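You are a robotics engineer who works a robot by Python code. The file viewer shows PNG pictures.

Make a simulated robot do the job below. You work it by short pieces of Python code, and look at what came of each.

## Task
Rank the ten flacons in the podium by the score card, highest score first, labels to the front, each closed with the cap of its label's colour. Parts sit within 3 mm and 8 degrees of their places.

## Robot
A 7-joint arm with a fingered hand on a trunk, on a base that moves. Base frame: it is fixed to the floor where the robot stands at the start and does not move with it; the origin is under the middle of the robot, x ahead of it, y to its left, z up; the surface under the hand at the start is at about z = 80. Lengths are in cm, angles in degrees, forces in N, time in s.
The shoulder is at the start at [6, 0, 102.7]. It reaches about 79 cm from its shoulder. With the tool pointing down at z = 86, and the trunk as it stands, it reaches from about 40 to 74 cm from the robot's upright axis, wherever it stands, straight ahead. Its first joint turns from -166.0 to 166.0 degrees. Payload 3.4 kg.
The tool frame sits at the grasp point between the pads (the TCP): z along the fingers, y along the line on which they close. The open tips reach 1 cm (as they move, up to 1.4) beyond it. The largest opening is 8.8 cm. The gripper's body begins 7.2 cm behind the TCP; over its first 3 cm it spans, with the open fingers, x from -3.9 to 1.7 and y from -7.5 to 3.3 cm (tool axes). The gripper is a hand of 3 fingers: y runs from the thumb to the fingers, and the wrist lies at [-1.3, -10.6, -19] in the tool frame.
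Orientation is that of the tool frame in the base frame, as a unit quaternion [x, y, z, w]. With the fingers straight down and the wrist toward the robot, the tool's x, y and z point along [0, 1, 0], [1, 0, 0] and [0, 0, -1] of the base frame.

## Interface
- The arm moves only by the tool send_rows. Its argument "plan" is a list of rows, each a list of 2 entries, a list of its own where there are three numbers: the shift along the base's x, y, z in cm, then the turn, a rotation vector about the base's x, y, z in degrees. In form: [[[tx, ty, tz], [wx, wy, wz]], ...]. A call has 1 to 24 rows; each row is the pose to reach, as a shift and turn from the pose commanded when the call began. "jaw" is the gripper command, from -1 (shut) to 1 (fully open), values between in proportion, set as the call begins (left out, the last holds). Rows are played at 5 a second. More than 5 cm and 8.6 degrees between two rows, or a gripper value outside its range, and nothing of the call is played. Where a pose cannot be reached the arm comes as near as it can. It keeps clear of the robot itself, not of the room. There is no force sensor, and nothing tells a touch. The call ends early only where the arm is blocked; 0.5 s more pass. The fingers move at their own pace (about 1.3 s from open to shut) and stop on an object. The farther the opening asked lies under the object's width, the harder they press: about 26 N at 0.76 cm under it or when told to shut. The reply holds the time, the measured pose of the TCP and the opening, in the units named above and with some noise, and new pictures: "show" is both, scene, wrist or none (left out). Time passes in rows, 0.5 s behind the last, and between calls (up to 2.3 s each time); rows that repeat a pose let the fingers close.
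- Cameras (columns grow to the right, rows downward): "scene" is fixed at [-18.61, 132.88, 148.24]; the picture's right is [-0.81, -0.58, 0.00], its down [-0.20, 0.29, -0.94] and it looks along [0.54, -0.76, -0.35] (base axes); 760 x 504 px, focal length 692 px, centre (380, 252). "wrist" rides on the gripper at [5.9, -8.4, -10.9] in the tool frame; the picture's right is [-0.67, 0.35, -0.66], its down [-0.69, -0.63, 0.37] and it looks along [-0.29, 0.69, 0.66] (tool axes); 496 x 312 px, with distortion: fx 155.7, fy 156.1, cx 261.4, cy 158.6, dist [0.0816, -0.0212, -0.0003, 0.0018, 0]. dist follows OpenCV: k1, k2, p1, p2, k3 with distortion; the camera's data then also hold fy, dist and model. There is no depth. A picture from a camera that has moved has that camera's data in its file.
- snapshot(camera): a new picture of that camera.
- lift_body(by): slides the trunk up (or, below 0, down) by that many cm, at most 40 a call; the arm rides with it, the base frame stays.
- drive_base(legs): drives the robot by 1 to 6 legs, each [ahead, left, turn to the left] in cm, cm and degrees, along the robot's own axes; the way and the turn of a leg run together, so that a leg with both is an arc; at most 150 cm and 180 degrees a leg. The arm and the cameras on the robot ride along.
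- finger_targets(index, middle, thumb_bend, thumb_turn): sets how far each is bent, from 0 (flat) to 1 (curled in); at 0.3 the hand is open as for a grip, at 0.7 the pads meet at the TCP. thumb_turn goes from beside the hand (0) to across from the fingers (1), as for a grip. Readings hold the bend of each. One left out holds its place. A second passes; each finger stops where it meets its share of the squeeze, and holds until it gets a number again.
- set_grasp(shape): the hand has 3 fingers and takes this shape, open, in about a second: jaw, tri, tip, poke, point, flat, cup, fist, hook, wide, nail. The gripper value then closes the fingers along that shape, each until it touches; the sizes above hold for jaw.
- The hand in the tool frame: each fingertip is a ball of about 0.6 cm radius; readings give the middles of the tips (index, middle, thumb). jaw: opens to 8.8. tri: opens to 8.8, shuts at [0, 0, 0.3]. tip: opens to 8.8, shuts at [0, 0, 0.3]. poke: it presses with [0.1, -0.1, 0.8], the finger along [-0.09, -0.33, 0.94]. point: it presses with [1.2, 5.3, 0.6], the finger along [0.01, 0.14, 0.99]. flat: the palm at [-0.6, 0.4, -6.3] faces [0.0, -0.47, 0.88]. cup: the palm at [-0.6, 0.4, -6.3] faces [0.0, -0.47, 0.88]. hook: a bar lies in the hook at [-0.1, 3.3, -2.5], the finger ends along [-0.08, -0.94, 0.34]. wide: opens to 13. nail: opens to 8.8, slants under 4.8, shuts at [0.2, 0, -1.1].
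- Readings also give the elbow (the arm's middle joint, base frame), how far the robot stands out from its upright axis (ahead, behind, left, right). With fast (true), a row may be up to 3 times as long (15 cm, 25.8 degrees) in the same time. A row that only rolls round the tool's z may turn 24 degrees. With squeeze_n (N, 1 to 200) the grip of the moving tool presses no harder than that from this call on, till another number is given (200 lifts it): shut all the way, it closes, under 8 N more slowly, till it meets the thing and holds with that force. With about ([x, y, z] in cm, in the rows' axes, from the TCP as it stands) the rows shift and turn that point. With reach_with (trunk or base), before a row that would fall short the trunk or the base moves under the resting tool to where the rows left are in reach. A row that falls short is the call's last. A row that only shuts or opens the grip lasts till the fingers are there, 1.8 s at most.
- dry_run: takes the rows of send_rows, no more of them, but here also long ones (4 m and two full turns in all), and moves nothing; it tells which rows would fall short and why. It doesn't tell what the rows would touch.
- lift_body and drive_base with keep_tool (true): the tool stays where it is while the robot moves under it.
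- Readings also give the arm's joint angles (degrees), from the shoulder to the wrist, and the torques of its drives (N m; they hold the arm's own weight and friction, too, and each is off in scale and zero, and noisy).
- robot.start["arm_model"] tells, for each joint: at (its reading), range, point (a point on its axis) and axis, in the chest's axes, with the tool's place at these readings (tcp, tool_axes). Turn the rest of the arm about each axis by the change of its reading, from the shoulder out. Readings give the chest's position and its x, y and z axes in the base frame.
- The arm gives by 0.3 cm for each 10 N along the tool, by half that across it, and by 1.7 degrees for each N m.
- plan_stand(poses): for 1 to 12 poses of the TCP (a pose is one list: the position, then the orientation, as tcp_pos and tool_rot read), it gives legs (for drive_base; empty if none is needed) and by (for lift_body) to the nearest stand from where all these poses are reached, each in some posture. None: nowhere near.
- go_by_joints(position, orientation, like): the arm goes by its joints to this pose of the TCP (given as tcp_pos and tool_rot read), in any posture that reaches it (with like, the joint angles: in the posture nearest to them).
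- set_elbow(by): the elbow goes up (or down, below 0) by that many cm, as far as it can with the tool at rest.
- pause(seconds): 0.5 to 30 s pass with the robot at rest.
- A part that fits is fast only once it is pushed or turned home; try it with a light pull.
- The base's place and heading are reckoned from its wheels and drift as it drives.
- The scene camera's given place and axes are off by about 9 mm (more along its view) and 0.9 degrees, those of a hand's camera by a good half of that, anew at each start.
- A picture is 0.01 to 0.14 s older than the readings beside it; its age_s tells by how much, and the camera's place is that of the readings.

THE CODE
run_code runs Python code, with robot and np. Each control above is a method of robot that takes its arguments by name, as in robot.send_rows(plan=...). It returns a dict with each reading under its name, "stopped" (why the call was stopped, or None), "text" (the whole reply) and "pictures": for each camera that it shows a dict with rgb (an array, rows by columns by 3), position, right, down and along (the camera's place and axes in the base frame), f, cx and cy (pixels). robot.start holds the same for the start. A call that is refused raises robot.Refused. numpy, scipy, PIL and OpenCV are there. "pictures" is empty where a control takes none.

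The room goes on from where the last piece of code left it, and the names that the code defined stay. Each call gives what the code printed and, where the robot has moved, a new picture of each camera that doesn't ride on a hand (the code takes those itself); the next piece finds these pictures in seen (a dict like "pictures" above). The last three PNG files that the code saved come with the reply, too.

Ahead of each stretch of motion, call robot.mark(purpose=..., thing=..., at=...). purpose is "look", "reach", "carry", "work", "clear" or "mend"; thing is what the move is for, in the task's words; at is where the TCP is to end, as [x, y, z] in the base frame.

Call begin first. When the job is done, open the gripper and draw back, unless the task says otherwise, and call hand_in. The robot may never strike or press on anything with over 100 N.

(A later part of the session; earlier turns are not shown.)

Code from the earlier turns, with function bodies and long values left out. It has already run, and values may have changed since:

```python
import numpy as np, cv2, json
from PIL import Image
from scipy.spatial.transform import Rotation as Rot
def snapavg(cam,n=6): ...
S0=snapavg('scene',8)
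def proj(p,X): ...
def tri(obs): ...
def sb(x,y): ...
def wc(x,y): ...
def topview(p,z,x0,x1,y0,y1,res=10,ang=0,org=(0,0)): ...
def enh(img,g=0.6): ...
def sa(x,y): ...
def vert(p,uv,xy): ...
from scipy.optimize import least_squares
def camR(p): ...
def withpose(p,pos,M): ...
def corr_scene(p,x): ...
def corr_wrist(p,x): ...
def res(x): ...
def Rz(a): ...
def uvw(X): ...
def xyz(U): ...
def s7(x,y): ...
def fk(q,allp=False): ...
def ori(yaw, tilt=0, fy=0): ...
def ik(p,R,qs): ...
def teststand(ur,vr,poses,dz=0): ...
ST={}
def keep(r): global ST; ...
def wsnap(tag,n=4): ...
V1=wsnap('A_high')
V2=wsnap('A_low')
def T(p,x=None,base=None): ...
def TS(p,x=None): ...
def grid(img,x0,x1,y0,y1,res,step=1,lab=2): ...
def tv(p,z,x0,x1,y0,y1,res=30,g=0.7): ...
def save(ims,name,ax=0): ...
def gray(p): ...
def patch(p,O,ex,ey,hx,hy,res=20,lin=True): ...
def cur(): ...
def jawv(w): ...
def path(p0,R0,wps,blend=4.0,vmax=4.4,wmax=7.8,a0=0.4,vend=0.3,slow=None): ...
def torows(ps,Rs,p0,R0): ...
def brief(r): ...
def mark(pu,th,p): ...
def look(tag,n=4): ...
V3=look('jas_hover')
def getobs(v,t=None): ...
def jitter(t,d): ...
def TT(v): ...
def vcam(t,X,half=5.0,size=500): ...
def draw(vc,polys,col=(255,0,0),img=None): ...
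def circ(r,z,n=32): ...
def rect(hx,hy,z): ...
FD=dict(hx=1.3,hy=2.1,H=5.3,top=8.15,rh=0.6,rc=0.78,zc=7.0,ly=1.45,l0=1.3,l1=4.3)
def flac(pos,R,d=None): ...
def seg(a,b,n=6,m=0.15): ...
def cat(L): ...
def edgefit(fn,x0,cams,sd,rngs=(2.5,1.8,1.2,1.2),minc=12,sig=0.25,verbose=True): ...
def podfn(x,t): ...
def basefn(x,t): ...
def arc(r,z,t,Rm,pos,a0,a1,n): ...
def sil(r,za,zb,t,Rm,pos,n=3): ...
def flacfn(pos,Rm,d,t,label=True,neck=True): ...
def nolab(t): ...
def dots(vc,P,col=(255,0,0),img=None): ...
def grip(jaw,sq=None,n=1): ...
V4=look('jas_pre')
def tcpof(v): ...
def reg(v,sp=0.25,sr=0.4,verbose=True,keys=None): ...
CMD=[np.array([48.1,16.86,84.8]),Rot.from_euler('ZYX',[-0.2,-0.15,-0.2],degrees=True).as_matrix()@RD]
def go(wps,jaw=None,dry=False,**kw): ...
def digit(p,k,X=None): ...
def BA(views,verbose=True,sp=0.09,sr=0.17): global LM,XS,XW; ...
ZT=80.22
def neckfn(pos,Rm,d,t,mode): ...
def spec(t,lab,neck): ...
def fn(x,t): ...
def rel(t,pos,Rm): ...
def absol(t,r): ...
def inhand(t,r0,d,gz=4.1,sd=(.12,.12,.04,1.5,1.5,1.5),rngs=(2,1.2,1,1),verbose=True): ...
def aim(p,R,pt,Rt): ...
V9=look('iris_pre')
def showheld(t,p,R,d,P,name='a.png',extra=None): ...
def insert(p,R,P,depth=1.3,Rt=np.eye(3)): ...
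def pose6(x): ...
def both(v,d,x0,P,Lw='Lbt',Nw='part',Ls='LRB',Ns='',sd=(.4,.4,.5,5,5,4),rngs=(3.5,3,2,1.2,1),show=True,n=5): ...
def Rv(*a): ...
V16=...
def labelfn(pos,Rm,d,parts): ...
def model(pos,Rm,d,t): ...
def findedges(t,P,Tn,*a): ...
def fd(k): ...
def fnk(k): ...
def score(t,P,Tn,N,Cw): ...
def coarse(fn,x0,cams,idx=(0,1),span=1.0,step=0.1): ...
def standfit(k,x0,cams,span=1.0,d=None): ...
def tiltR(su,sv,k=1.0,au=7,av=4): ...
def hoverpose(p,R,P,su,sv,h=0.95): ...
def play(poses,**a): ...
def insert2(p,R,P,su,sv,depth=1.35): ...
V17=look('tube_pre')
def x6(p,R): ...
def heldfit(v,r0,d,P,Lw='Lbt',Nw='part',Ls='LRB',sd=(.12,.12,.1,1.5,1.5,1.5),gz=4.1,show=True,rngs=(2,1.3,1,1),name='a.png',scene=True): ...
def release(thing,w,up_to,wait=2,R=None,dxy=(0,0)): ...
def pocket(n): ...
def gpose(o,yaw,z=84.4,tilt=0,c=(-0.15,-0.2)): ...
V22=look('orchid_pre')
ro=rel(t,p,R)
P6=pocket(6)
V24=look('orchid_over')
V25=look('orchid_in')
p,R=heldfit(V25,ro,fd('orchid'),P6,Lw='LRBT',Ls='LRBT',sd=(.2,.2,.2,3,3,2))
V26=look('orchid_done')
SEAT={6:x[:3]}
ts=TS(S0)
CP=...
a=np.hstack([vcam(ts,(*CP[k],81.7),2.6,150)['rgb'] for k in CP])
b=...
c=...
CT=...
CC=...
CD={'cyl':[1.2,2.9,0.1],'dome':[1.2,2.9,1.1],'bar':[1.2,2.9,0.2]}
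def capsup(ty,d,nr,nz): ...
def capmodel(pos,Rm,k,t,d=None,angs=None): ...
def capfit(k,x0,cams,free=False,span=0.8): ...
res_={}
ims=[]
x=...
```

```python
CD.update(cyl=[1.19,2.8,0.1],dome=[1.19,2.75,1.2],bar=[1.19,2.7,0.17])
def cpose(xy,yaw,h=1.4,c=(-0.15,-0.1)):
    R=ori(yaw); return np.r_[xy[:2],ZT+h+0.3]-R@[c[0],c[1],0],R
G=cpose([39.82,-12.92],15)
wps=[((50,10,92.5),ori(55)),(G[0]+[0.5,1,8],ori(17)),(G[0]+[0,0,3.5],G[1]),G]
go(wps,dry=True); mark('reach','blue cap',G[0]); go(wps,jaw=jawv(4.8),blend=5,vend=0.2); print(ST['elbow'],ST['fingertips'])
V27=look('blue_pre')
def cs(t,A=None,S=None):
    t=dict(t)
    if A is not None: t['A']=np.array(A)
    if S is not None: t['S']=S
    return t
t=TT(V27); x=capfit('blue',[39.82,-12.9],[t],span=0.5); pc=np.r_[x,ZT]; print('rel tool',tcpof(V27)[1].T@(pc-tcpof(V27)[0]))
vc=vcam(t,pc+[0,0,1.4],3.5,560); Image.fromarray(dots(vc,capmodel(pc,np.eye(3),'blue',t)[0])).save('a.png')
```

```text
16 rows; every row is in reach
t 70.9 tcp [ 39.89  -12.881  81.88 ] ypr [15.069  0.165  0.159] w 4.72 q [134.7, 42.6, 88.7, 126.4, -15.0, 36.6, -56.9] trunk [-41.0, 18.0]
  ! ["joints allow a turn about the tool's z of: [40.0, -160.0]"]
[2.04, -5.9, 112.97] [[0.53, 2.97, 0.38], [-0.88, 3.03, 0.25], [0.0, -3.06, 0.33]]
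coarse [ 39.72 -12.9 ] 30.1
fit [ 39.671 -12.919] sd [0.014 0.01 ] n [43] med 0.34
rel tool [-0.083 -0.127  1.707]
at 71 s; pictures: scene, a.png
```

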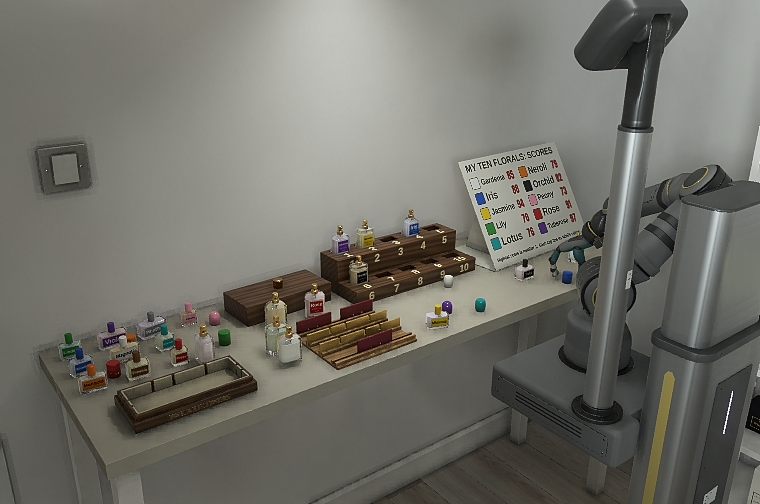

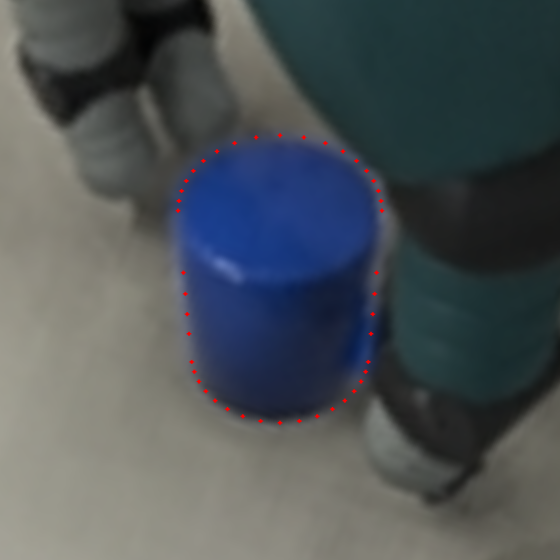

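```python
rc0=rel(t,pc,np.eye(3))
grip(-1,15)
V28=look('blue_grip'); t=TT(V28)
def capinhand(t,r0,k,sd=(.2,.2,.05,3,3),gz=1.4,ts=None,rngs=(2.2,1.5,1.2,1),sds=(0.06,0.05)):
    p0,R0_=absol(t,r0); g=p0+R0_@[0,0,gz]
    def pose(x):
        R=Rv(x[3],x[4],0)@R0_; return g+x[:3]-R@[0,0,gz],R
    def fn(x,c):
        p,R=pose(x)
        if c is ts: p=p+x[5]*camR(ts)[:,0]+x[6]*camR(ts)[:,1]
        return capmodel(p,R,k,c)
    x=edgefit(fn,np.zeros(7),[t] if ts is None else [t,ts],list(sd)+list(sds),rngs=rngs,minc=5); return pose(x)
p,R=capinhand(t,rc0,'blue'); print(p-pc,x6(p,R)[3:])
vc=vcam(t,pc+[0,0,1.4],3.5,560); Image.fromarray(np.hstack([vc['rgb'],dots(vc,capmodel(p,R,'blue',t)[0])])).save('a.png')
```

```text
t 72.8 tcp [ 39.928 -12.869  81.88 ] ypr [15.069  0.165  0.159] w 1.49 q [134.6, 42.6, 88.7, 126.4, -15.0, 36.5, -56.8] trunk [-41.0, 18.0]
  ! ["joints allow a turn about the tool's z of: [40.0, -160.0]"]
  tips [[0.48, 1.21, 0.37], [-0.96, 1.36, 0.33], [-0.07, -1.81, 0.31]] bend [0.63, 0.63, 0.61, 1.0]
fit [ 0.181 -0.097 -0.216 -1.88   2.223  0.     0.   ] sd [0.125 0.043 0.132 1.245 3.803 0.06  0.05 ] n [29] med 0.11
[ 0.164 -0.132 -0.225] [-1.876  2.226 -0.011]
at 73 s; pictures: scene, a.png
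```

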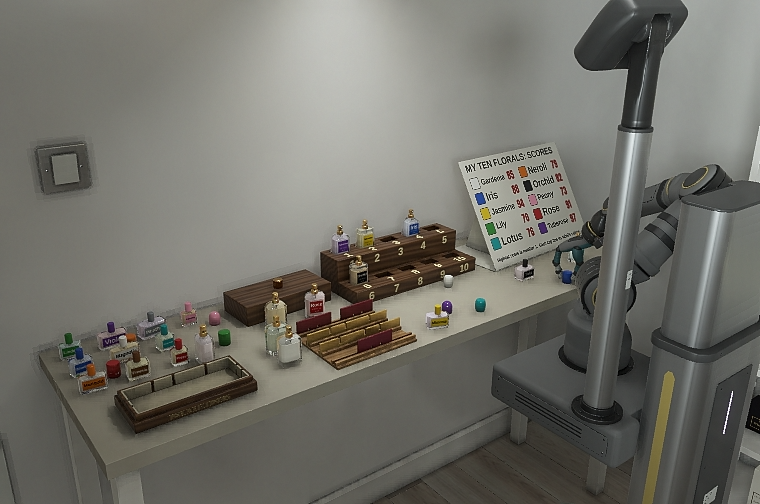

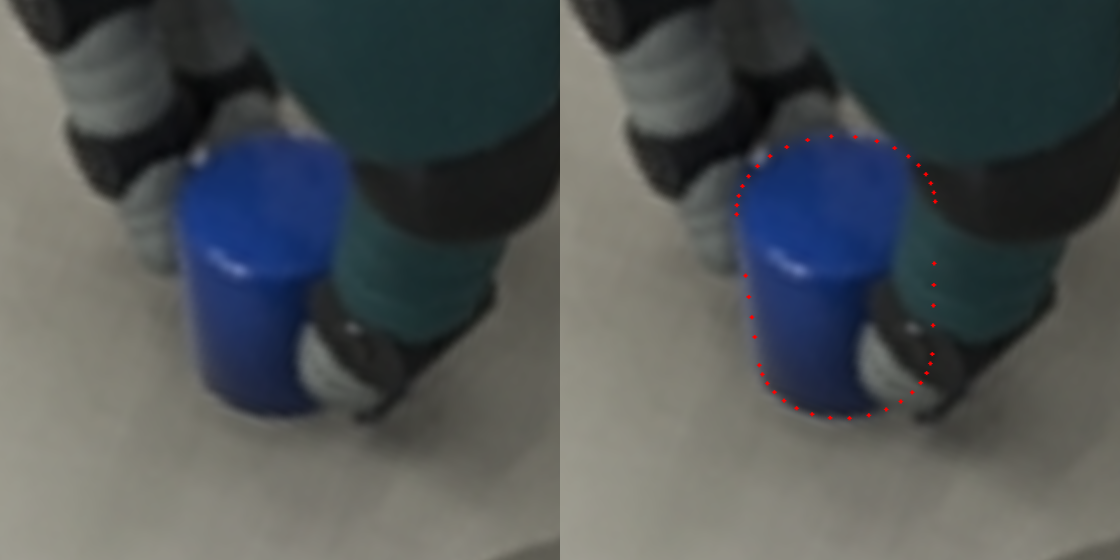

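```python
def edgefit(fn,x0,cams,sd,rngs=(2.5,1.8,1.2,1.2),minc=12,sig=0.25,verbose=True):
    x=np.array(x0,float); x0=x.copy(); sd=np.array(sd,float)
    for rng in rngs:
        E=[findedges(t,*fn(x,t),rng,minc) for t in cams]
        def f(y):
            r=np.concatenate([(((np.atleast_2d(proj(t,fn(y,t)[0]))-e[0])*e[1]).sum(1)/sig)[e[2]] for t,e in zip(cams,E)])
            r=np.sign(r)*np.sqrt(np.log1p(r*r))*0.7
            return np.r_[r,(y-x0)/sd]
        s=least_squares(f,x,x_scale=sd,diff_step=None); x=s.x
    sdv=np.sqrt(np.diag(np.linalg.inv(s.jac.T@s.jac)))
    if verbose: print('fit',x,'sd',sdv,'n',[int(e[2].sum()) for e in E],'med',round(float(np.median(np.abs(s.fun[:-len(x)])))*sig/0.7,2))
    return x
HA=np.r_[np.arange(70,281,8)]; HS=((-1,(0.3,0.6,0.9,1.2,1.5)),)
def held(v): return cs(TT(v),HA,HS)
x=capfit('blue',pc[:2],[held(V27)],span=0.0); pc=np.r_[x,ZT]; rc0=rel(TT(V27),pc,np.eye(3))
p,R=capinhand(held(V28),rc0,'blue'); print(p-pc,x6(p,R)[3:])
rc1=rel(TT(V28),p,R)
SEAT.update({2:pocket(2)+[-0.06,-0.05,-1.35],4:pocket(4)+[0.04,-0.08,-1.35],1:pocket(1)+[0.08,-0.04,-1.35]})
def caphover(p,R,n,dyaw,gap=0.5):
    return aim(p,R,SEAT[n]+[0,0,FD['top']+gap],Rz(dyaw))
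pcmd=p+CMD[0]-tcpof(V28)[0]
h=caphover(pcmd,R,4,-15)
wps=[(CMD[0]+[0,0,9],None),((52,8,97),None),(h[0]+[-5,-0.5,1.5],h[1]),(h[0]+[0,0,1.3],None),h]
go(wps,dry=True); mark('carry','blue cap',h[0]-[0,0,2.6]); go(wps,blend=5); print(ST['elbow'],ST['fingertips'])
V29=look('blue_over'); reg(V29); t=held(V29)
vc=vcam(t,SEAT[4]+[0,0,7],5,700); S=snapavg('scene',5); vs=vcam(TS(S),SEAT[4]+[0,0,7],5,700)
Image.fromarray(np.hstack([vc['rgb'],vs['rgb']])).save('a.png')
```

```text
coarse [ 39.671 -12.919] 34.9
fit [ 39.66  -12.926] sd [0.016 0.011] n [32] med 0.17
fit [ 0.019 -0.048 -0.029 -2.196 -1.312  0.     0.   ] sd [0.044 0.018 0.046 0.825 1.627 0.06  0.05 ] n [32] med 0.16
[ 0.088 -0.091 -0.038] [-2.192 -1.309 -0.011]
15 rows; every row is in reach
t 77.3 tcp [72.216 11.959 97.91 ] ypr [0.016 0.647 2.607] w 1.3 q [150.9, -43.6, 121.2, 57.2, 50.2, 61.4, -19.1] trunk [-41.0, 18.0]
  ! ["joints allow a turn about the tool's z of: [50.0, -30.0]"]
[35.25, 6.27, 111.3] [[0.48, 1.21, 0.37], [-1.02, 1.18, 0.38], [0.05, -1.75, 0.31]]
blue_over jit [ 0.089  0.09  -0.056 -0.084  0.015  0.002] sd [0.042 0.062 0.019 0.143 0.101 0.052] ['t2', 't3', 't8', 't4', 't5'] rms 0.82
at 77 s; pictures: scene, a.png
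```

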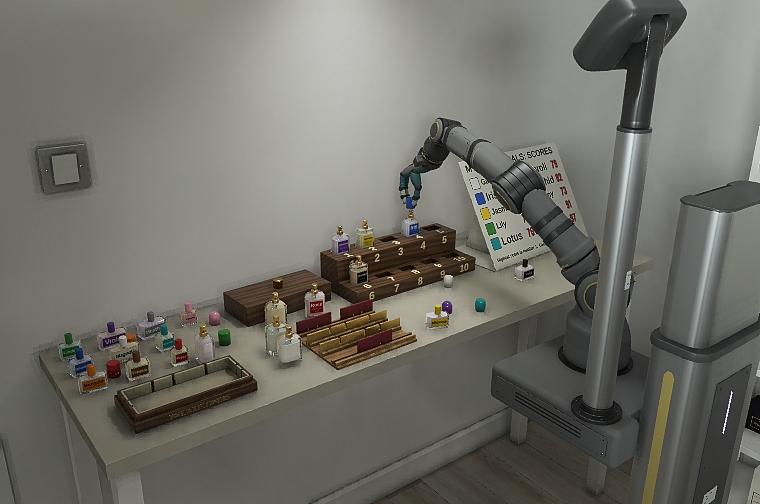

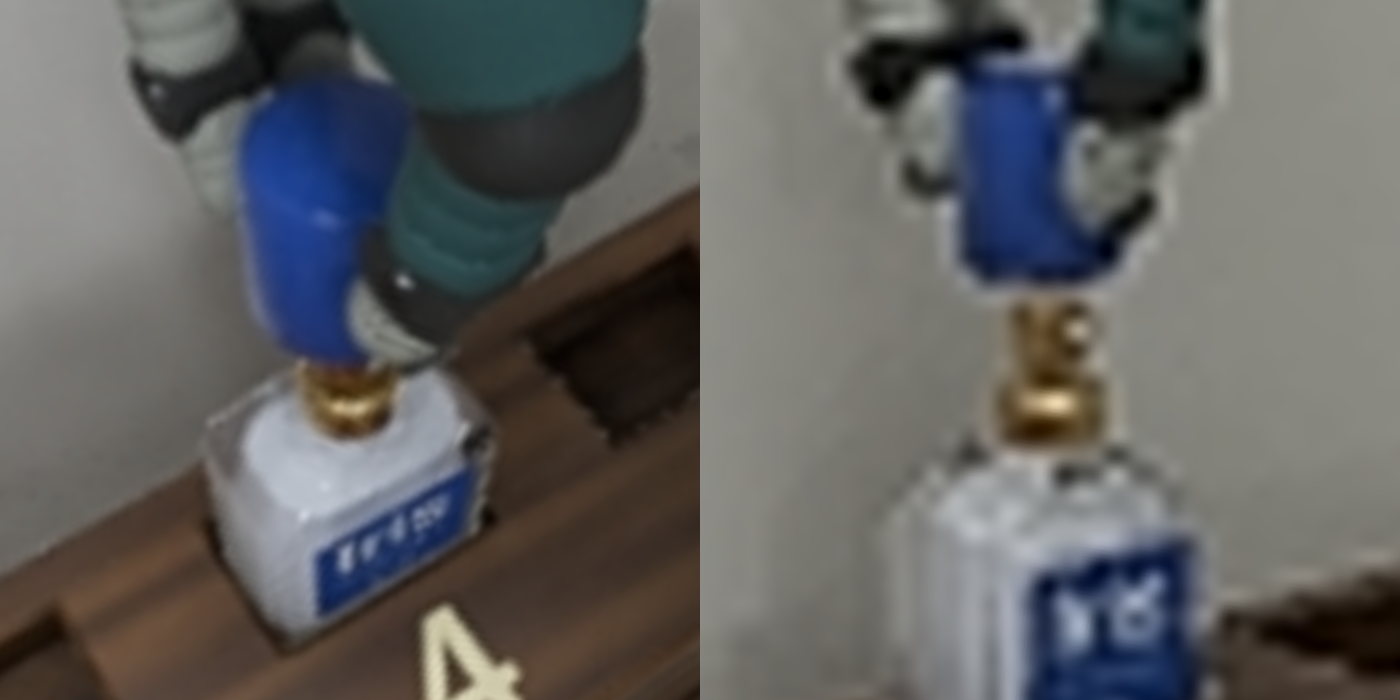

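```python
def neck2(pos,Rm,d,t):
    """collar only: lower arc and sides"""
    tt=dict(t); tt['N']='full'; tt['L']=''
    P,Tn,N,Cw=model(pos,Rm,d,tt); return P[15:],Tn[15:],N[15:],Cw[15:]
def jn(*ms): return tuple(np.vstack([m[i] for m in ms]) for i in range(4))
SA=np.r_[np.arange(75,286,10)]; SS=((-1,(0.3,0.6,0.9,1.2,1.5,1.8,2.1,2.4)),)
def pairfit(v,r0,k,fk_,n,Lw='LRBT',Ls='LRBT',sd=(.2,.2,.07,4,4),show=True,gz=1.4,name='a.png',HA_=None,HS_=None,SA_=None,SS_=None,scene=True,rngs=(2.5,1.8,1.3,1),zf=0.05):
    t=spec(cs(TT(v),HA if HA_ is None else HA_,HS if HS_ is None else HS_),Lw,''); S=snapavg('scene',6)
    ss=SS if SS_ is None else SS_
    if CT[k]=='dome': ss=tuple((s,tuple(z for z in zs if z<1.6)) for s,zs in ss)
    ts=spec(cs(TS(S),SA if SA_ is None else SA_,ss),Ls,''); d=fd(fk_)
    p0,R0_=absol(t,r0); g=p0+R0_@[0,0,gz]
    def pose(x):
        R=Rv(x[3],x[4],0)@R0_; return g+x[:3]-R@[0,0,gz],R
    def fn(x,c):
        p,R=pose(x); o=x[5]*camR(ts)[:,0]+x[6]*camR(ts)[:,1] if c is ts else 0
        q=SEAT[n]+x[7:10]+o; ms=[capmodel(p+o,R,k,c),neck2(q,Rz(x[10]),d,c)]
        if c['L']: ms.append(model(q,Rz(x[10]),d,c))
        return jn(*ms)
    x=edgefit(fn,np.zeros(11),[t,ts] if scene else [t],list(sd)+[.1,.1,.12,.12,zf,1.5],rngs=rngs,minc=5)
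    p,R=pose(x); q=SEAT[n]+x[7:10]
    print('cap-neck',p-q,'lean',x6(p,R)[3:5],'flacon-pocket',q-pocket(n))
    if show:
        ims=[]
        for c in (t,ts):
            vc=vcam(c,q+[0,0,6.3],4.6,520); ims.append(dots(vc,fn(x,c)[0]))
        Image.fromarray(np.hstack(ims)).save(name)
    return p,R,q
p,R,q=pairfit(V29,rc1,'blue','iris',4)
print(CMD[0],tcpof(V29)[0])
```

```text
fit [ 0.002 -0.024 -0.008 -1.894  1.688  0.003  0.015  0.018 -0.005  0.005 -1.347] sd [0.041 0.025 0.049 0.936 1.517 0.021 0.033 0.018 0.018 0.039 0.482] n [81, 79] med 0.13
cap-neck [ 0.021 -0.031  8.347] lean [-2.     1.213] flacon-pocket [ 0.058 -0.085 -1.345]
[72.159 11.923 97.851] [72.145 11.881 97.966]
at 77 s; pictures: a.png
```

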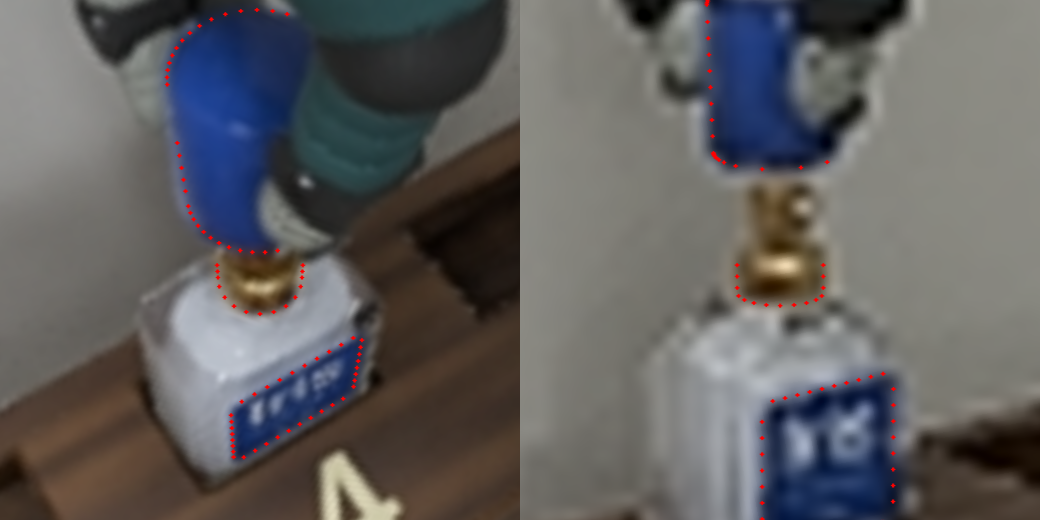

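```python
rc2=rel(TT(V29),p,R); tq0=np.array(ST['joint torques'])
def level(R):
    a=np.cross(R[:,2],[0,0,1.]); return Rot.from_rotvec(a/np.linalg.norm(a)*np.arcsin(np.linalg.norm(a))).as_matrix()@R
def force(tq0):
    q=np.array(ST['joint angles']); p_,R_,P,A=fk(q,True); J=np.cross(A,p_-P)/100
    F=np.linalg.lstsq(J,-(np.array(ST['joint torques'])-tq0),rcond=None)[0]; return F
Rl=level(R)
play([aim(p,R,q+[0,0,h],Rl) for h in (8.15,7.75,7.3,6.9,6.55,6.2)])
V30=look('blue_mid'); reg(V30); print(ST['fingertips'],'F',force(tq0))
def neck2(pos,Rm,d,t):
    tt=dict(t); tt['N']='full'; tt['L']=''
    P,Tn,N,Cw=model(pos,Rm,d,tt); s=slice(15,None) if t.get('collar',True) else slice(0,0); return P[s],Tn[s],N[s],Cw[s]
p,R,q=pairfit(V30,rc2,'blue','iris',4,sd=(.15,.15,.2,3,3))
```

```text
t 78.8 tcp [72.125 11.983 96.12 ] ypr [-0.026 -0.732  4.294] w 1.31 q [148.7, -41.9, 122.0, 64.5, 52.3, 55.9, -22.6] trunk [-41.0, 18.0]
  ! ["joints allow a turn about the tool's z of: [60.0, -40.0]"]
blue_mid jit [-0.039  0.14  -0.079 -0.051  0.05  -0.038] sd [0.115 0.049 0.035 0.122 0.358 0.052] ['t2', 't3', 't4', 't5'] rms 0.84
[[0.48, 1.21, 0.37], [-1.02, 1.18, 0.38], [0.05, -1.75, 0.31]] F [-0.679  0.441  4.085]
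fit [-0.011  0.014  0.077 -2.707 -1.001  0.021  0.016 -0.003 -0.032 -0.017 -1.519] sd [0.05  0.026 0.06  0.862 1.479 0.023 0.035 0.02  0.023 0.04  0.517] n [66, 77] med 0.11
cap-neck [-0.012  0.069  6.528] lean [-2.715 -1.295] flacon-pocket [ 0.037 -0.112 -1.367]
at 79 s; pictures: scene, a.png
```

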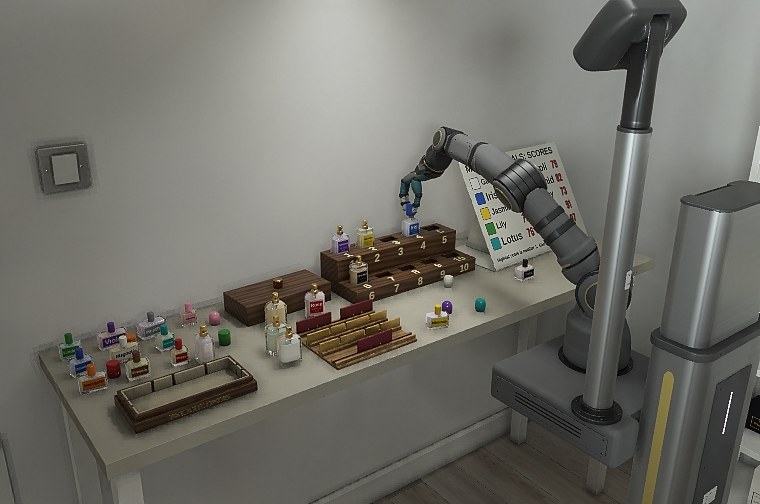

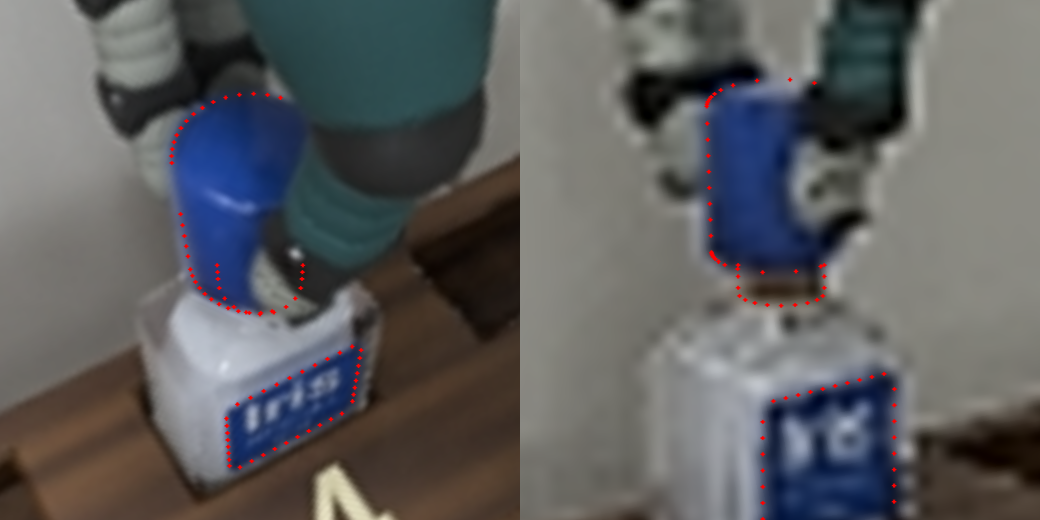

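```python
def crop(v,box=(228,165,290,222),k=6): return np.array(Image.fromarray(v['rgb']).crop(box).resize(((box[2]-box[0])*k,(box[3]-box[1])*k),Image.BICUBIC))
a=np.hstack([enh(crop(v),0.8) for v in (V27,V28,V29,V30)])
S=snapavg('scene',10); ts=TS(S)
b=np.hstack([draw(vcam(c,X,2.2,372),[np.array([X+[0,0,-2.2],X+[0,0,2.2]])]+[circ(0.76,z)+X-[0,0,X[2]-X0] for z in (5.7,6.6)],(255,0,0)) for c,X,X0 in ((ts,q+[0,0,7.3],q[2]),(ts,SEAT[2]+[0,0,7.],SEAT[2][2]),(TT(V4),np.array([48.19,30.33,ZT+6.8]),ZT),(TT(V24),SEAT[1]+[0,0,6.8],SEAT[1][2]))])
save([a,b],'a.png')
```

```text
at 79 s; pictures: a.png
```

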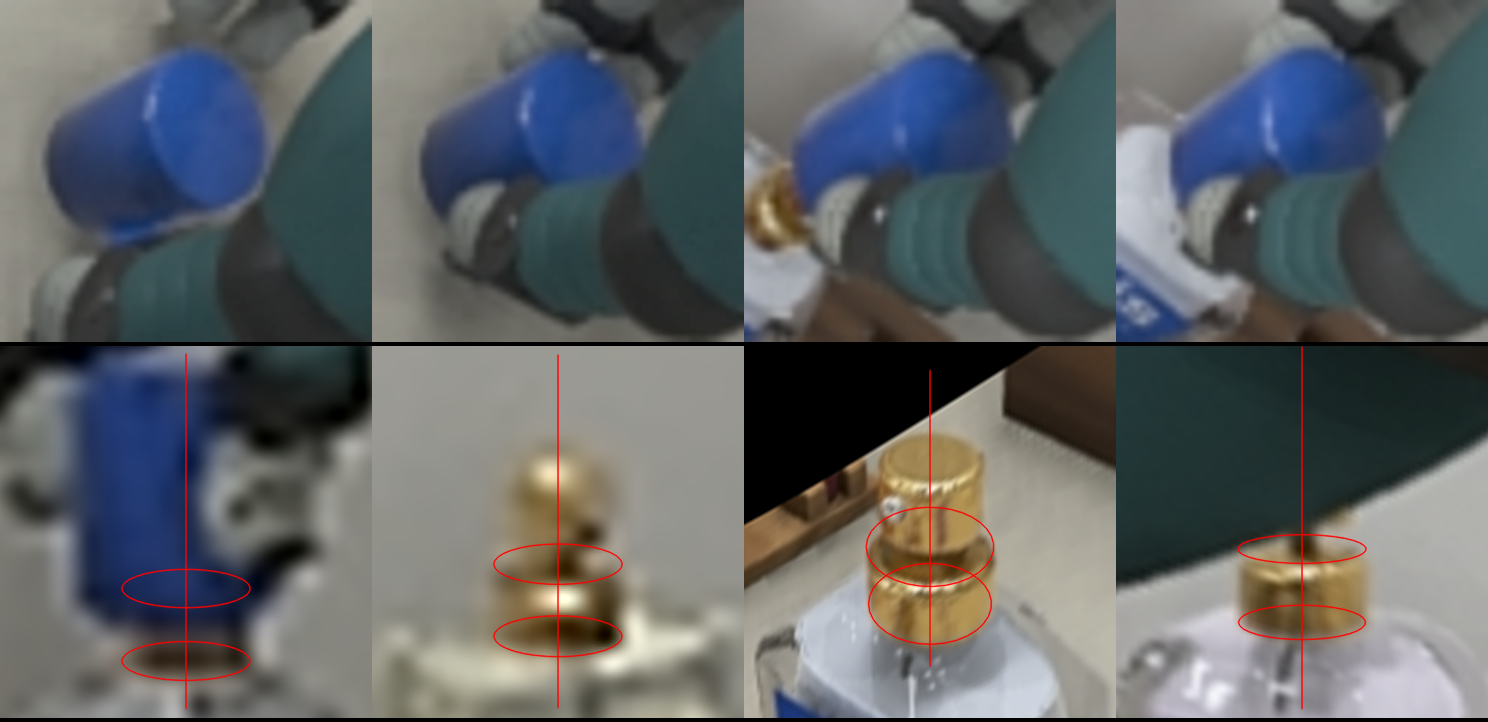

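```python
mark('work','blue cap',CMD[0]-[0,0,0.7])
c0,R0c=CMD[0].copy(),CMD[1].copy()
play([(c0-[0,0,d],R0c) for d in (0.25,0.5,0.7)])
V31=look('blue_press'); reg(V31); print(ST['fingertips'],'F',force(tq0),TT(V31)['position']-TT(V30)['position'])
S=snapavg('scene',10); ts=TS(S)
def capview(v,ts,q,name='a.png'):
    X=q+[0,0,6.6]
    b=[draw(vcam(c,X,3.0,450),[np.array([X+[0,0,-2.8],X+[0,0,2.8]])]+[circ(1.19,z)+q for z in (5.7,8.5)],(255,0,0)) for c in (TT(v),ts)]
    save(b+[enh(crop(v,k=8),0.8)],name,1)
capview(V31,ts,q)
```

```text
t 79.7 tcp [72.165 11.954 95.67 ] ypr [ 0.115 -1.219  4.368] w 1.45 q [148.5, -42.0, 122.1, 65.1, 52.7, 55.1, -23.1] trunk [-41.0, 18.0]
  ! ["joints allow a turn about the tool's z of: [60.0, -40.0]"]
blue_press jit [ 0.021  0.155 -0.135 -0.017  0.011 -0.009] sd [0.112 0.048 0.035 0.121 0.356 0.052] ['t2', 't3', 't4', 't5'] rms 0.82
[[0.51, 1.21, 0.4], [-0.96, 1.25, 0.33], [0.13, -1.79, 0.3]] F [-0.551  2.036 14.255] [-0.051  0.032 -0.255]
at 80 s; pictures: scene, a.png
```

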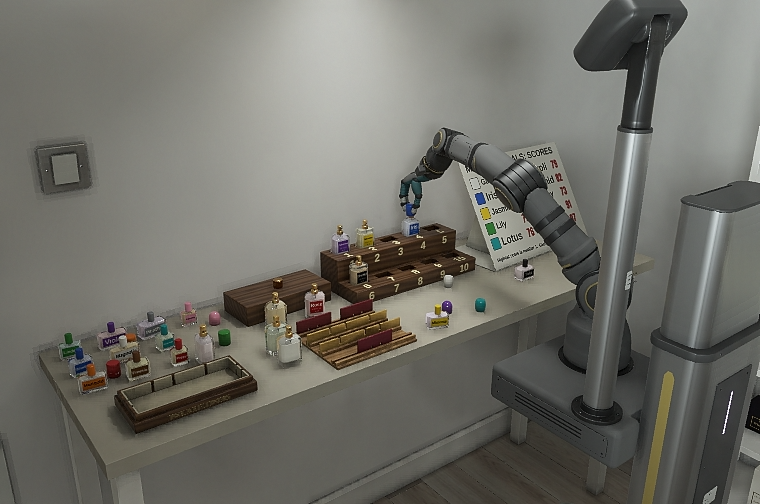

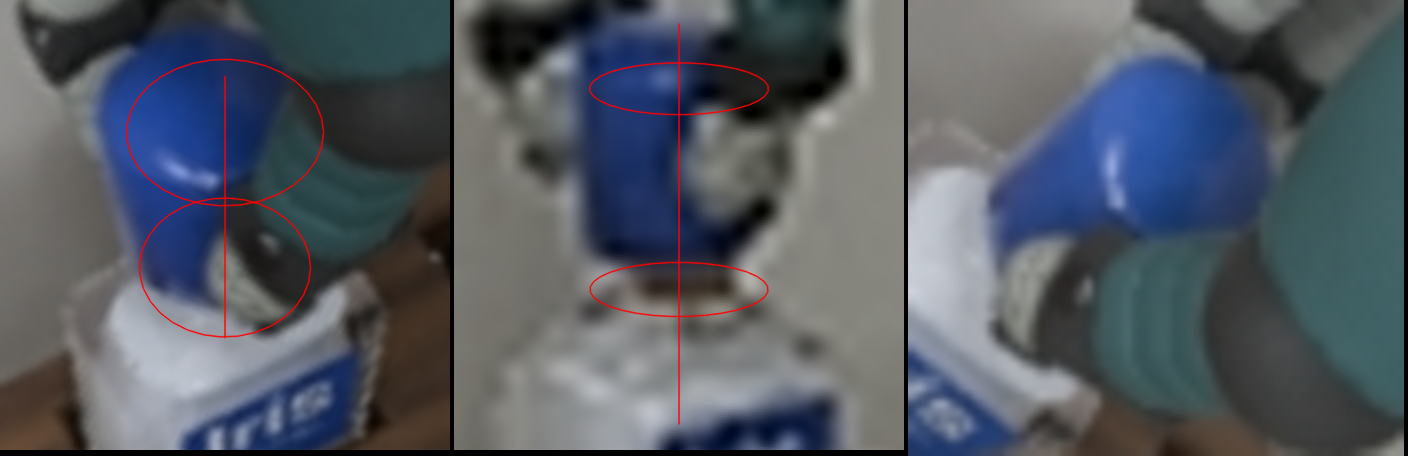

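```python
print(ST['joint torques'])
rc3=rel(TT(V31),q+[0,0,6.5],Rv(-6,0,0))
_neck2=neck2
def neck2(pos,Rm,d,t):
    m=_neck2(pos,Rm,d,t)
    return tuple(a[:0] for a in m) if (NOCOL and 'dist' in t) else m
NOCOL=True
p,R,q2=pairfit(V31,rc3,'blue','iris',4,sd=(.2,.2,.2,5,5),HA_=np.arange(70,255,8))
ims=[]
for v in (V29,V30,V31):
    ims.append(enh(vcam(TT(v),q+[0,0,7.5],2.6,500)['rgb'],0.6))
save(ims,'b.png',1)
```

```text
[1.03, 5.18, -1.8, 0.51, -0.88, 0.75, -0.13]
fit [-0.091  0.092  0.044 -2.13  -3.336  0.024  0.017 -0.011 -0.053 -0.013 -1.871] sd [0.056 0.029 0.066 0.803 1.707 0.024 0.037 0.02  0.023 0.041 0.514] n [64, 74] med 0.12
cap-neck [-0.002  0.062  6.549] lean [-8.128 -3.334] flacon-pocket [ 0.029 -0.133 -1.363]
at 80 s; pictures: a.png, b.png
```

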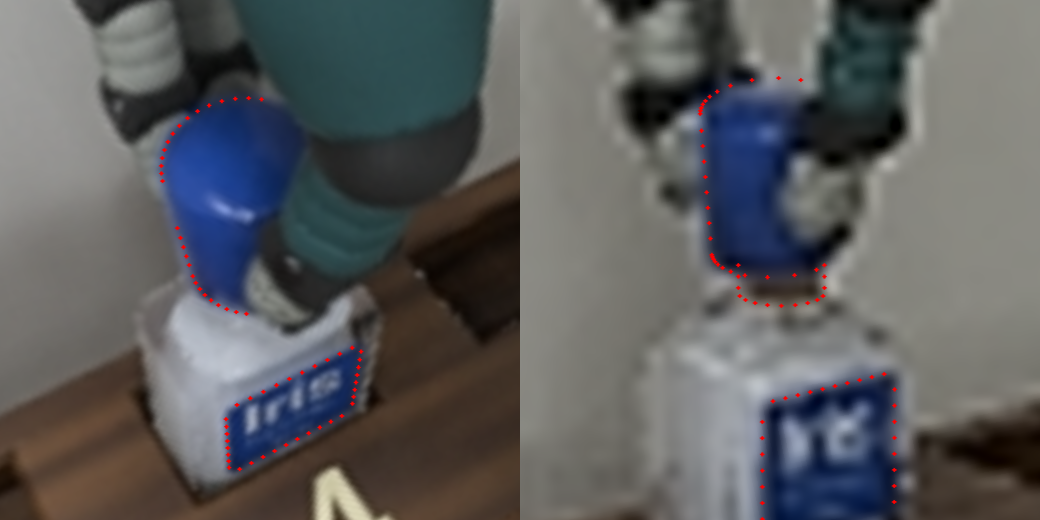

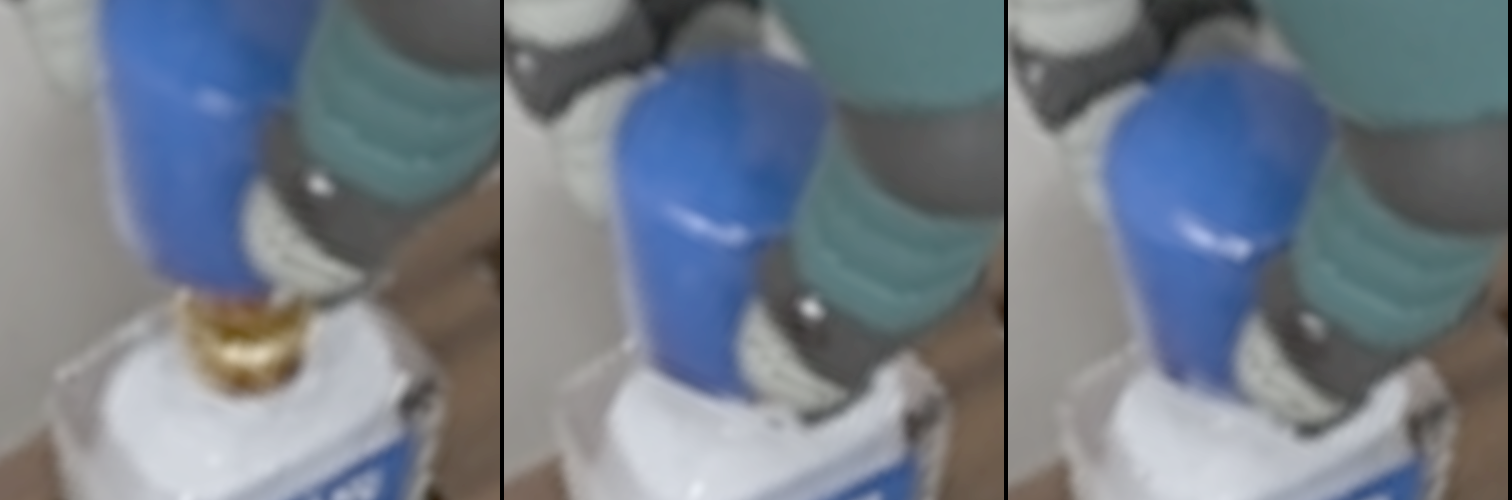

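```python
rc3=rel(TT(V31),p,R)
mark('mend','blue cap',CMD[0])
c0,R0c=CMD[0].copy(),CMD[1].copy()
play([(c0+[0,0,0.5],R0c),(c0+[0,-0.03,0.9],R0c),(c0+[0.02,-0.12,0.95],R0c)])
V32=look('blue_ease'); reg(V32); print(ST['fingertips'],'F',force(tq0),TT(V32)['position']-TT(V30)['position'])
p,R,q2=pairfit(V32,rc3,'blue','iris',4,sd=(.2,.2,.2,5,5),HA_=np.arange(70,255,8))
```

```text
t 80.5 tcp [72.231 11.681 95.93 ] ypr [-0.02  -0.572  4.27 ] w 1.42 q [149.0, -42.0, 121.9, 64.4, 52.5, 56.2, -22.9] trunk [-41.0, 18.0]
  ! ["joints allow a turn about the tool's z of: [60.0, -40.0]"]
blue_ease jit [-0.024  0.068 -0.091 -0.096  0.041 -0.045] sd [0.114 0.05  0.035 0.124 0.357 0.049] ['t2', 't3', 't4', 't5'] rms 0.9
[[0.38, 1.24, 0.44], [-0.96, 1.25, 0.33], [0.04, -1.84, 0.36]] F [-4.582  0.49   1.49 ] [ 0.016 -0.24   0.019]
fit [-0.013 -0.07  -0.126  4.856 -0.006  0.017  0.017 -0.001 -0.044 -0.011 -1.355] sd [0.056 0.029 0.063 0.939 1.741 0.023 0.036 0.02  0.023 0.041 0.53 ] n [64, 77] med 0.12
cap-neck [-0.088 -0.2    6.609] lean [-3.359 -2.765] flacon-pocket [ 0.039 -0.124 -1.361]
at 81 s; pictures: scene, a.png
```

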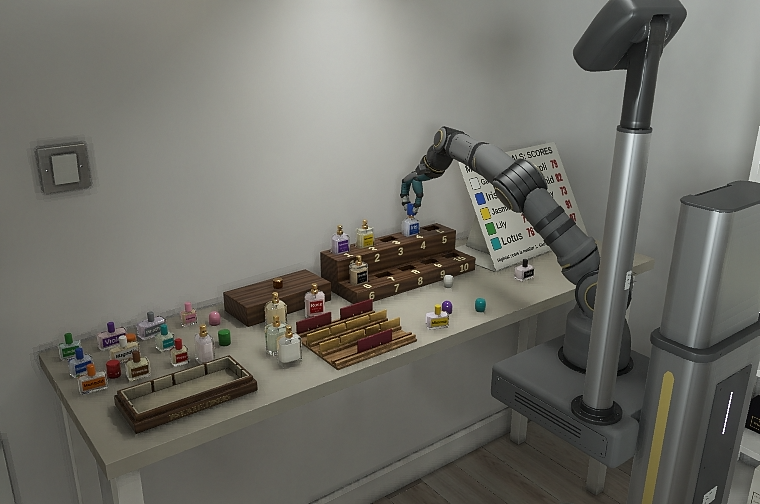

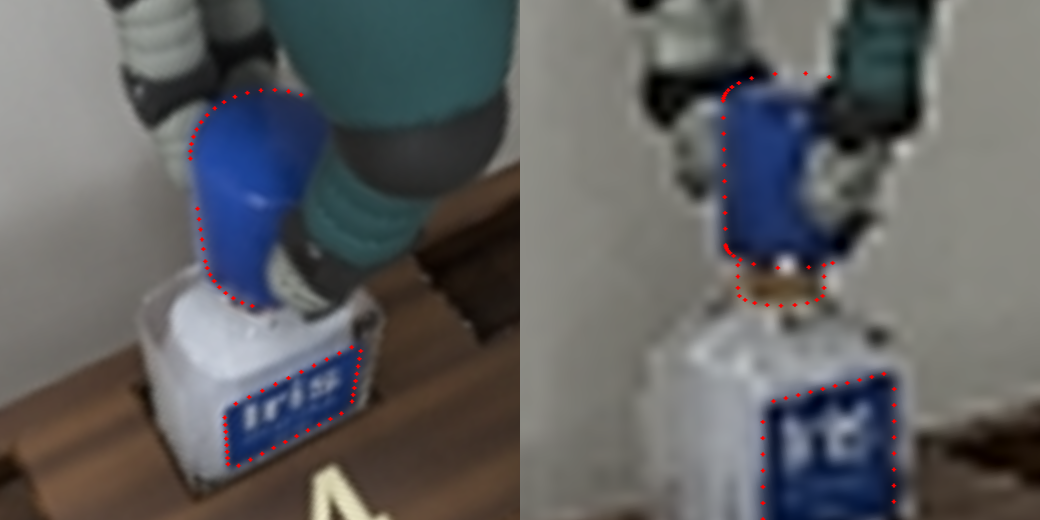

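```python
rc4=rel(TT(V32),p,R); q=q2.copy()
pe=p-[0,0,0.12]   # where the cap would be without the light load
play([aim(pe,R,p+[0,0,0.3],R),aim(pe,R,q+[0,0.03,7.15],Rv(-5,0,0)@level(R)),aim(pe,R,q+[0,0.03,6.95],Rv(-5,0,0)@level(R))])
V33=look('blue_mid2'); reg(V33); print(ST['fingertips'],'F',force(tq0),TT(V33)['position']-TT(V30)['position'])
p,R,q2=pairfit(V33,rc4,'blue','iris',4,sd=(.2,.2,.15,4,4),HA_=np.arange(70,275,8))
```

```text
t 81.6 tcp [72.192 12.004 96.38 ] ypr [-0.108  2.073  2.795] w 1.42 q [151.0, -45.0, 121.3, 57.6, 51.0, 61.6, -19.2] trunk [-41.0, 18.0]
  ! ["joints allow a turn about the tool's z of: [50.0, -30.0]"]
blue_mid2 jit [ 0.05  -0.001 -0.122 -0.046  0.097  0.063] sd [0.034 0.054 0.016 0.131 0.087 0.044] ['t2', 't3', 't8', 't4', 't5'] rms 0.72
[[0.38, 1.24, 0.44], [-0.96, 1.25, 0.33], [0.0, -1.83, 0.21]] F [-2.608  0.408  1.08 ] [0.704 0.369 0.711]
fit [ 0.018 -0.015 -0.008  0.563  0.415  0.036  0.007 -0.006 -0.072  0.003 -2.073] sd [0.048 0.03  0.063 0.949 1.543 0.021 0.036 0.018 0.025 0.041 0.501] n [67, 80] med 0.13
cap-neck [-0.004  0.131  7.025] lean [-4.141  0.335] flacon-pocket [ 0.034 -0.152 -1.347]
at 82 s; pictures: scene, a.png
```

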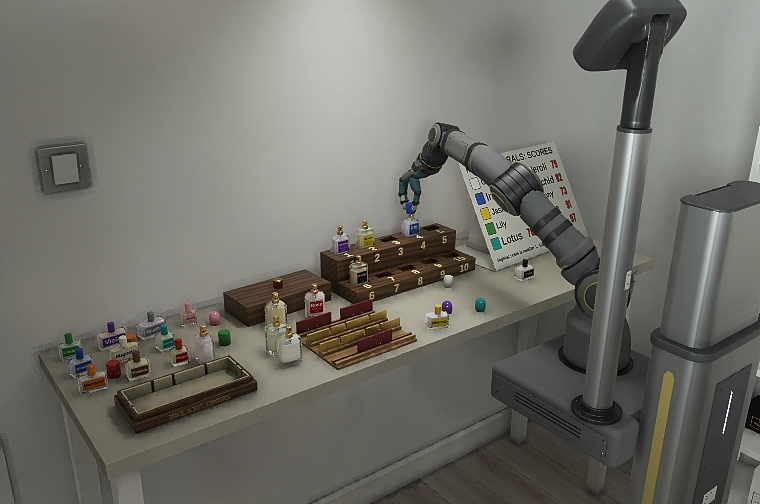

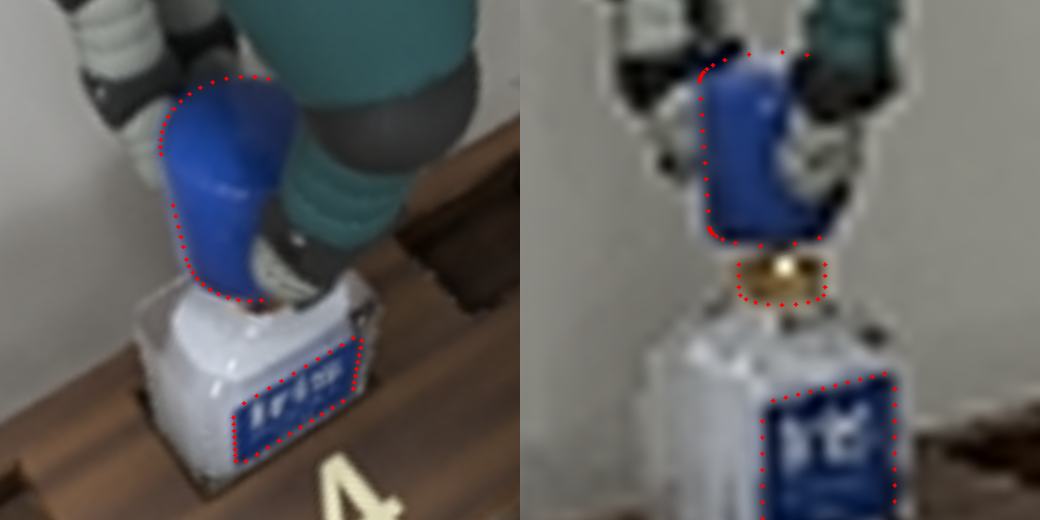

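```python
rc5=rel(TT(V33),p,R)
qa=np.r_[p[0],p[1]-0.1,q2[2]]
play([aim(p,R,qa+[0,dv,h],R) for dv,h in ((0.08,6.8),(0.05,6.64),(-0.03,6.55),(-0.08,6.46),(-0.06,6.3),(-0.04,6.1))])
V34=look('blue_mid3'); reg(V34); print(ST['fingertips'],'F',force(tq0),TT(V34)['position']-TT(V33)['position'])
p,R,q2=pairfit(V34,rc5,'blue','iris',4,sd=(.2,.2,.15,4,4),HA_=np.arange(70,255,8))
```

```text
t 83.2 tcp [72.243 11.873 95.4  ] ypr [-0.108  2.073  2.795] w 1.39 q [150.4, -45.0, 121.5, 59.6, 51.4, 60.0, -20.3] trunk [-41.0, 18.0]
  ! ["joints allow a turn about the tool's z of: [50.0, -30.0]"]
blue_mid3 jit [ 0.033  0.062 -0.114 -0.07  -0.005  0.085] sd [0.112 0.05  0.033 0.128 0.357 0.054] ['t2', 't3', 't4', 't5'] rms 0.88
[[0.64, 1.03, 0.39], [-0.88, 1.3, 0.21], [-0.03, -1.78, 0.17]] F [-2.165 -0.132  1.622] [-0.022 -0.086 -0.942]
fit [-0.022  0.026  0.019  0.201 -0.154  0.013  0.003 -0.011 -0.037  0.012 -1.648] sd [0.054 0.031 0.067 0.922 1.638 0.024 0.038 0.019 0.026 0.042 0.52 ] n [65, 64] med 0.13
cap-neck [-0.035  0.039  6.095] lean [-3.973  0.181] flacon-pocket [ 0.029 -0.117 -1.338]
at 83 s; pictures: scene, a.png
```

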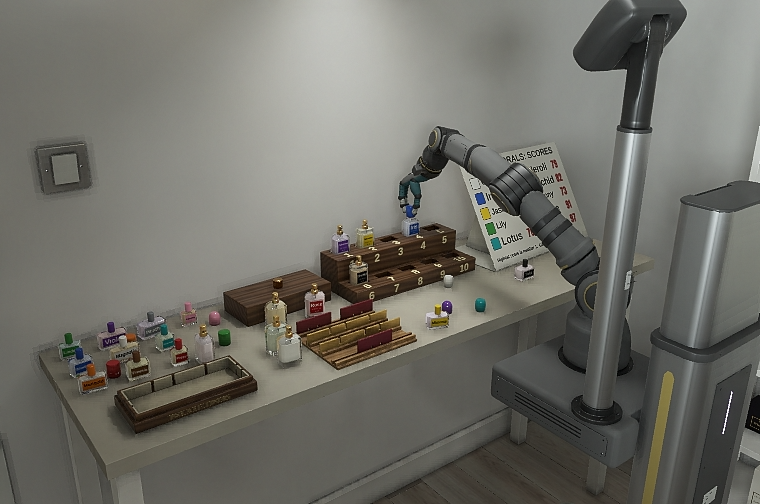

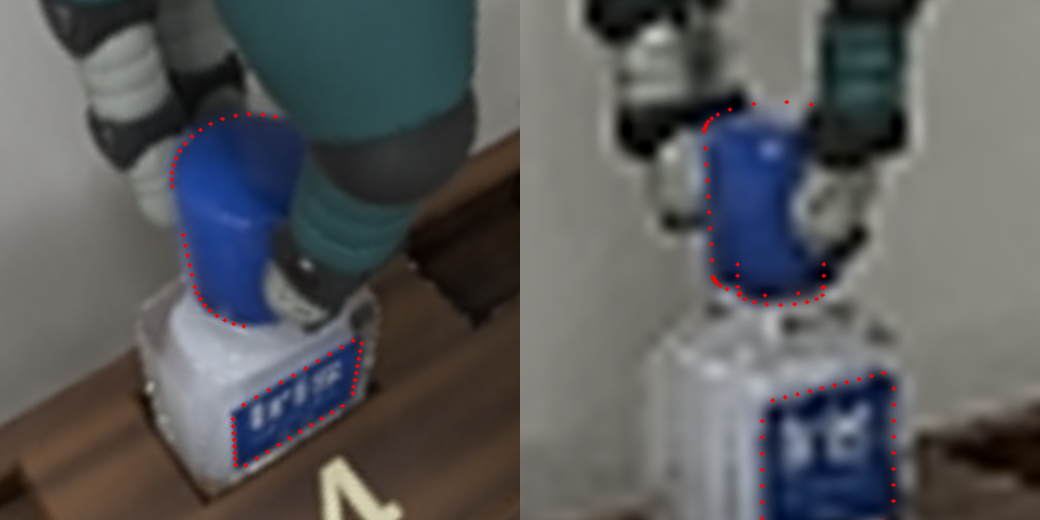

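```python
rc6=rel(TT(V34),p,R); tq1=np.array(ST['joint torques'])
mark('work','blue cap',CMD[0]-[0,0,0.9])
Rl=Rv(-0.8,0,0)@level(R); qa=np.r_[p[:2]+[0.02,-0.02],q2[2]]
play([aim(p,R,qa+[0,0,h],Rl) for h in (5.85,5.55,5.3,5.1)])
V35=look('blue_press2'); reg(V35); print(ST['fingertips'],'F',force(tq1),TT(V35)['position']-TT(V34)['position'])
def neck2(pos,Rm,d,t):
    m=_neck2(pos,Rm,d,t)
    return tuple(a[:0] for a in m) if (NOCOL==2 or (NOCOL and 'dist' in t)) else m
NOCOL=2
p,R,q2=pairfit(V35,rc6,'blue','iris',4,sd=(.2,.2,.3,4,4),HA_=np.arange(70,255,8))
```

```text
t 84.3 tcp [72.264 11.775 95.02 ] ypr [0.143 1.455 5.765] w 1.38 q [150.4, -45.9, 119.6, 61.3, 57.3, 60.2, -23.0] trunk [-41.0, 18.0]
  ! ["joints allow a turn about the tool's z of: [60.0, -30.0]"]
blue_press2 jit [ 0.056  0.07   0.006 -0.038 -0.043 -0.046] sd [0.112 0.047 0.032 0.118 0.361 0.046] ['t2', 't3', 't4', 't5'] rms 0.73
[[0.53, 1.13, 0.41], [-0.92, 1.18, 0.24], [0.13, -1.78, 0.24]] F [-0.684  1.442  9.866] [-0.107 -0.723 -0.211]
fit [-0.031 -0.008  0.089 -2.566 -1.601  0.007 -0.01   0.022 -0.039 -0.013 -1.6  ] sd [0.055 0.028 0.07  0.912 1.585 0.025 0.038 0.019 0.023 0.042 0.514] n [64, 62] med 0.1
cap-neck [-0.009 -0.07   5.84 ] lean [-3.643 -2.077] flacon-pocket [ 0.062 -0.119 -1.363]
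at 84 s; pictures: scene, a.png
```

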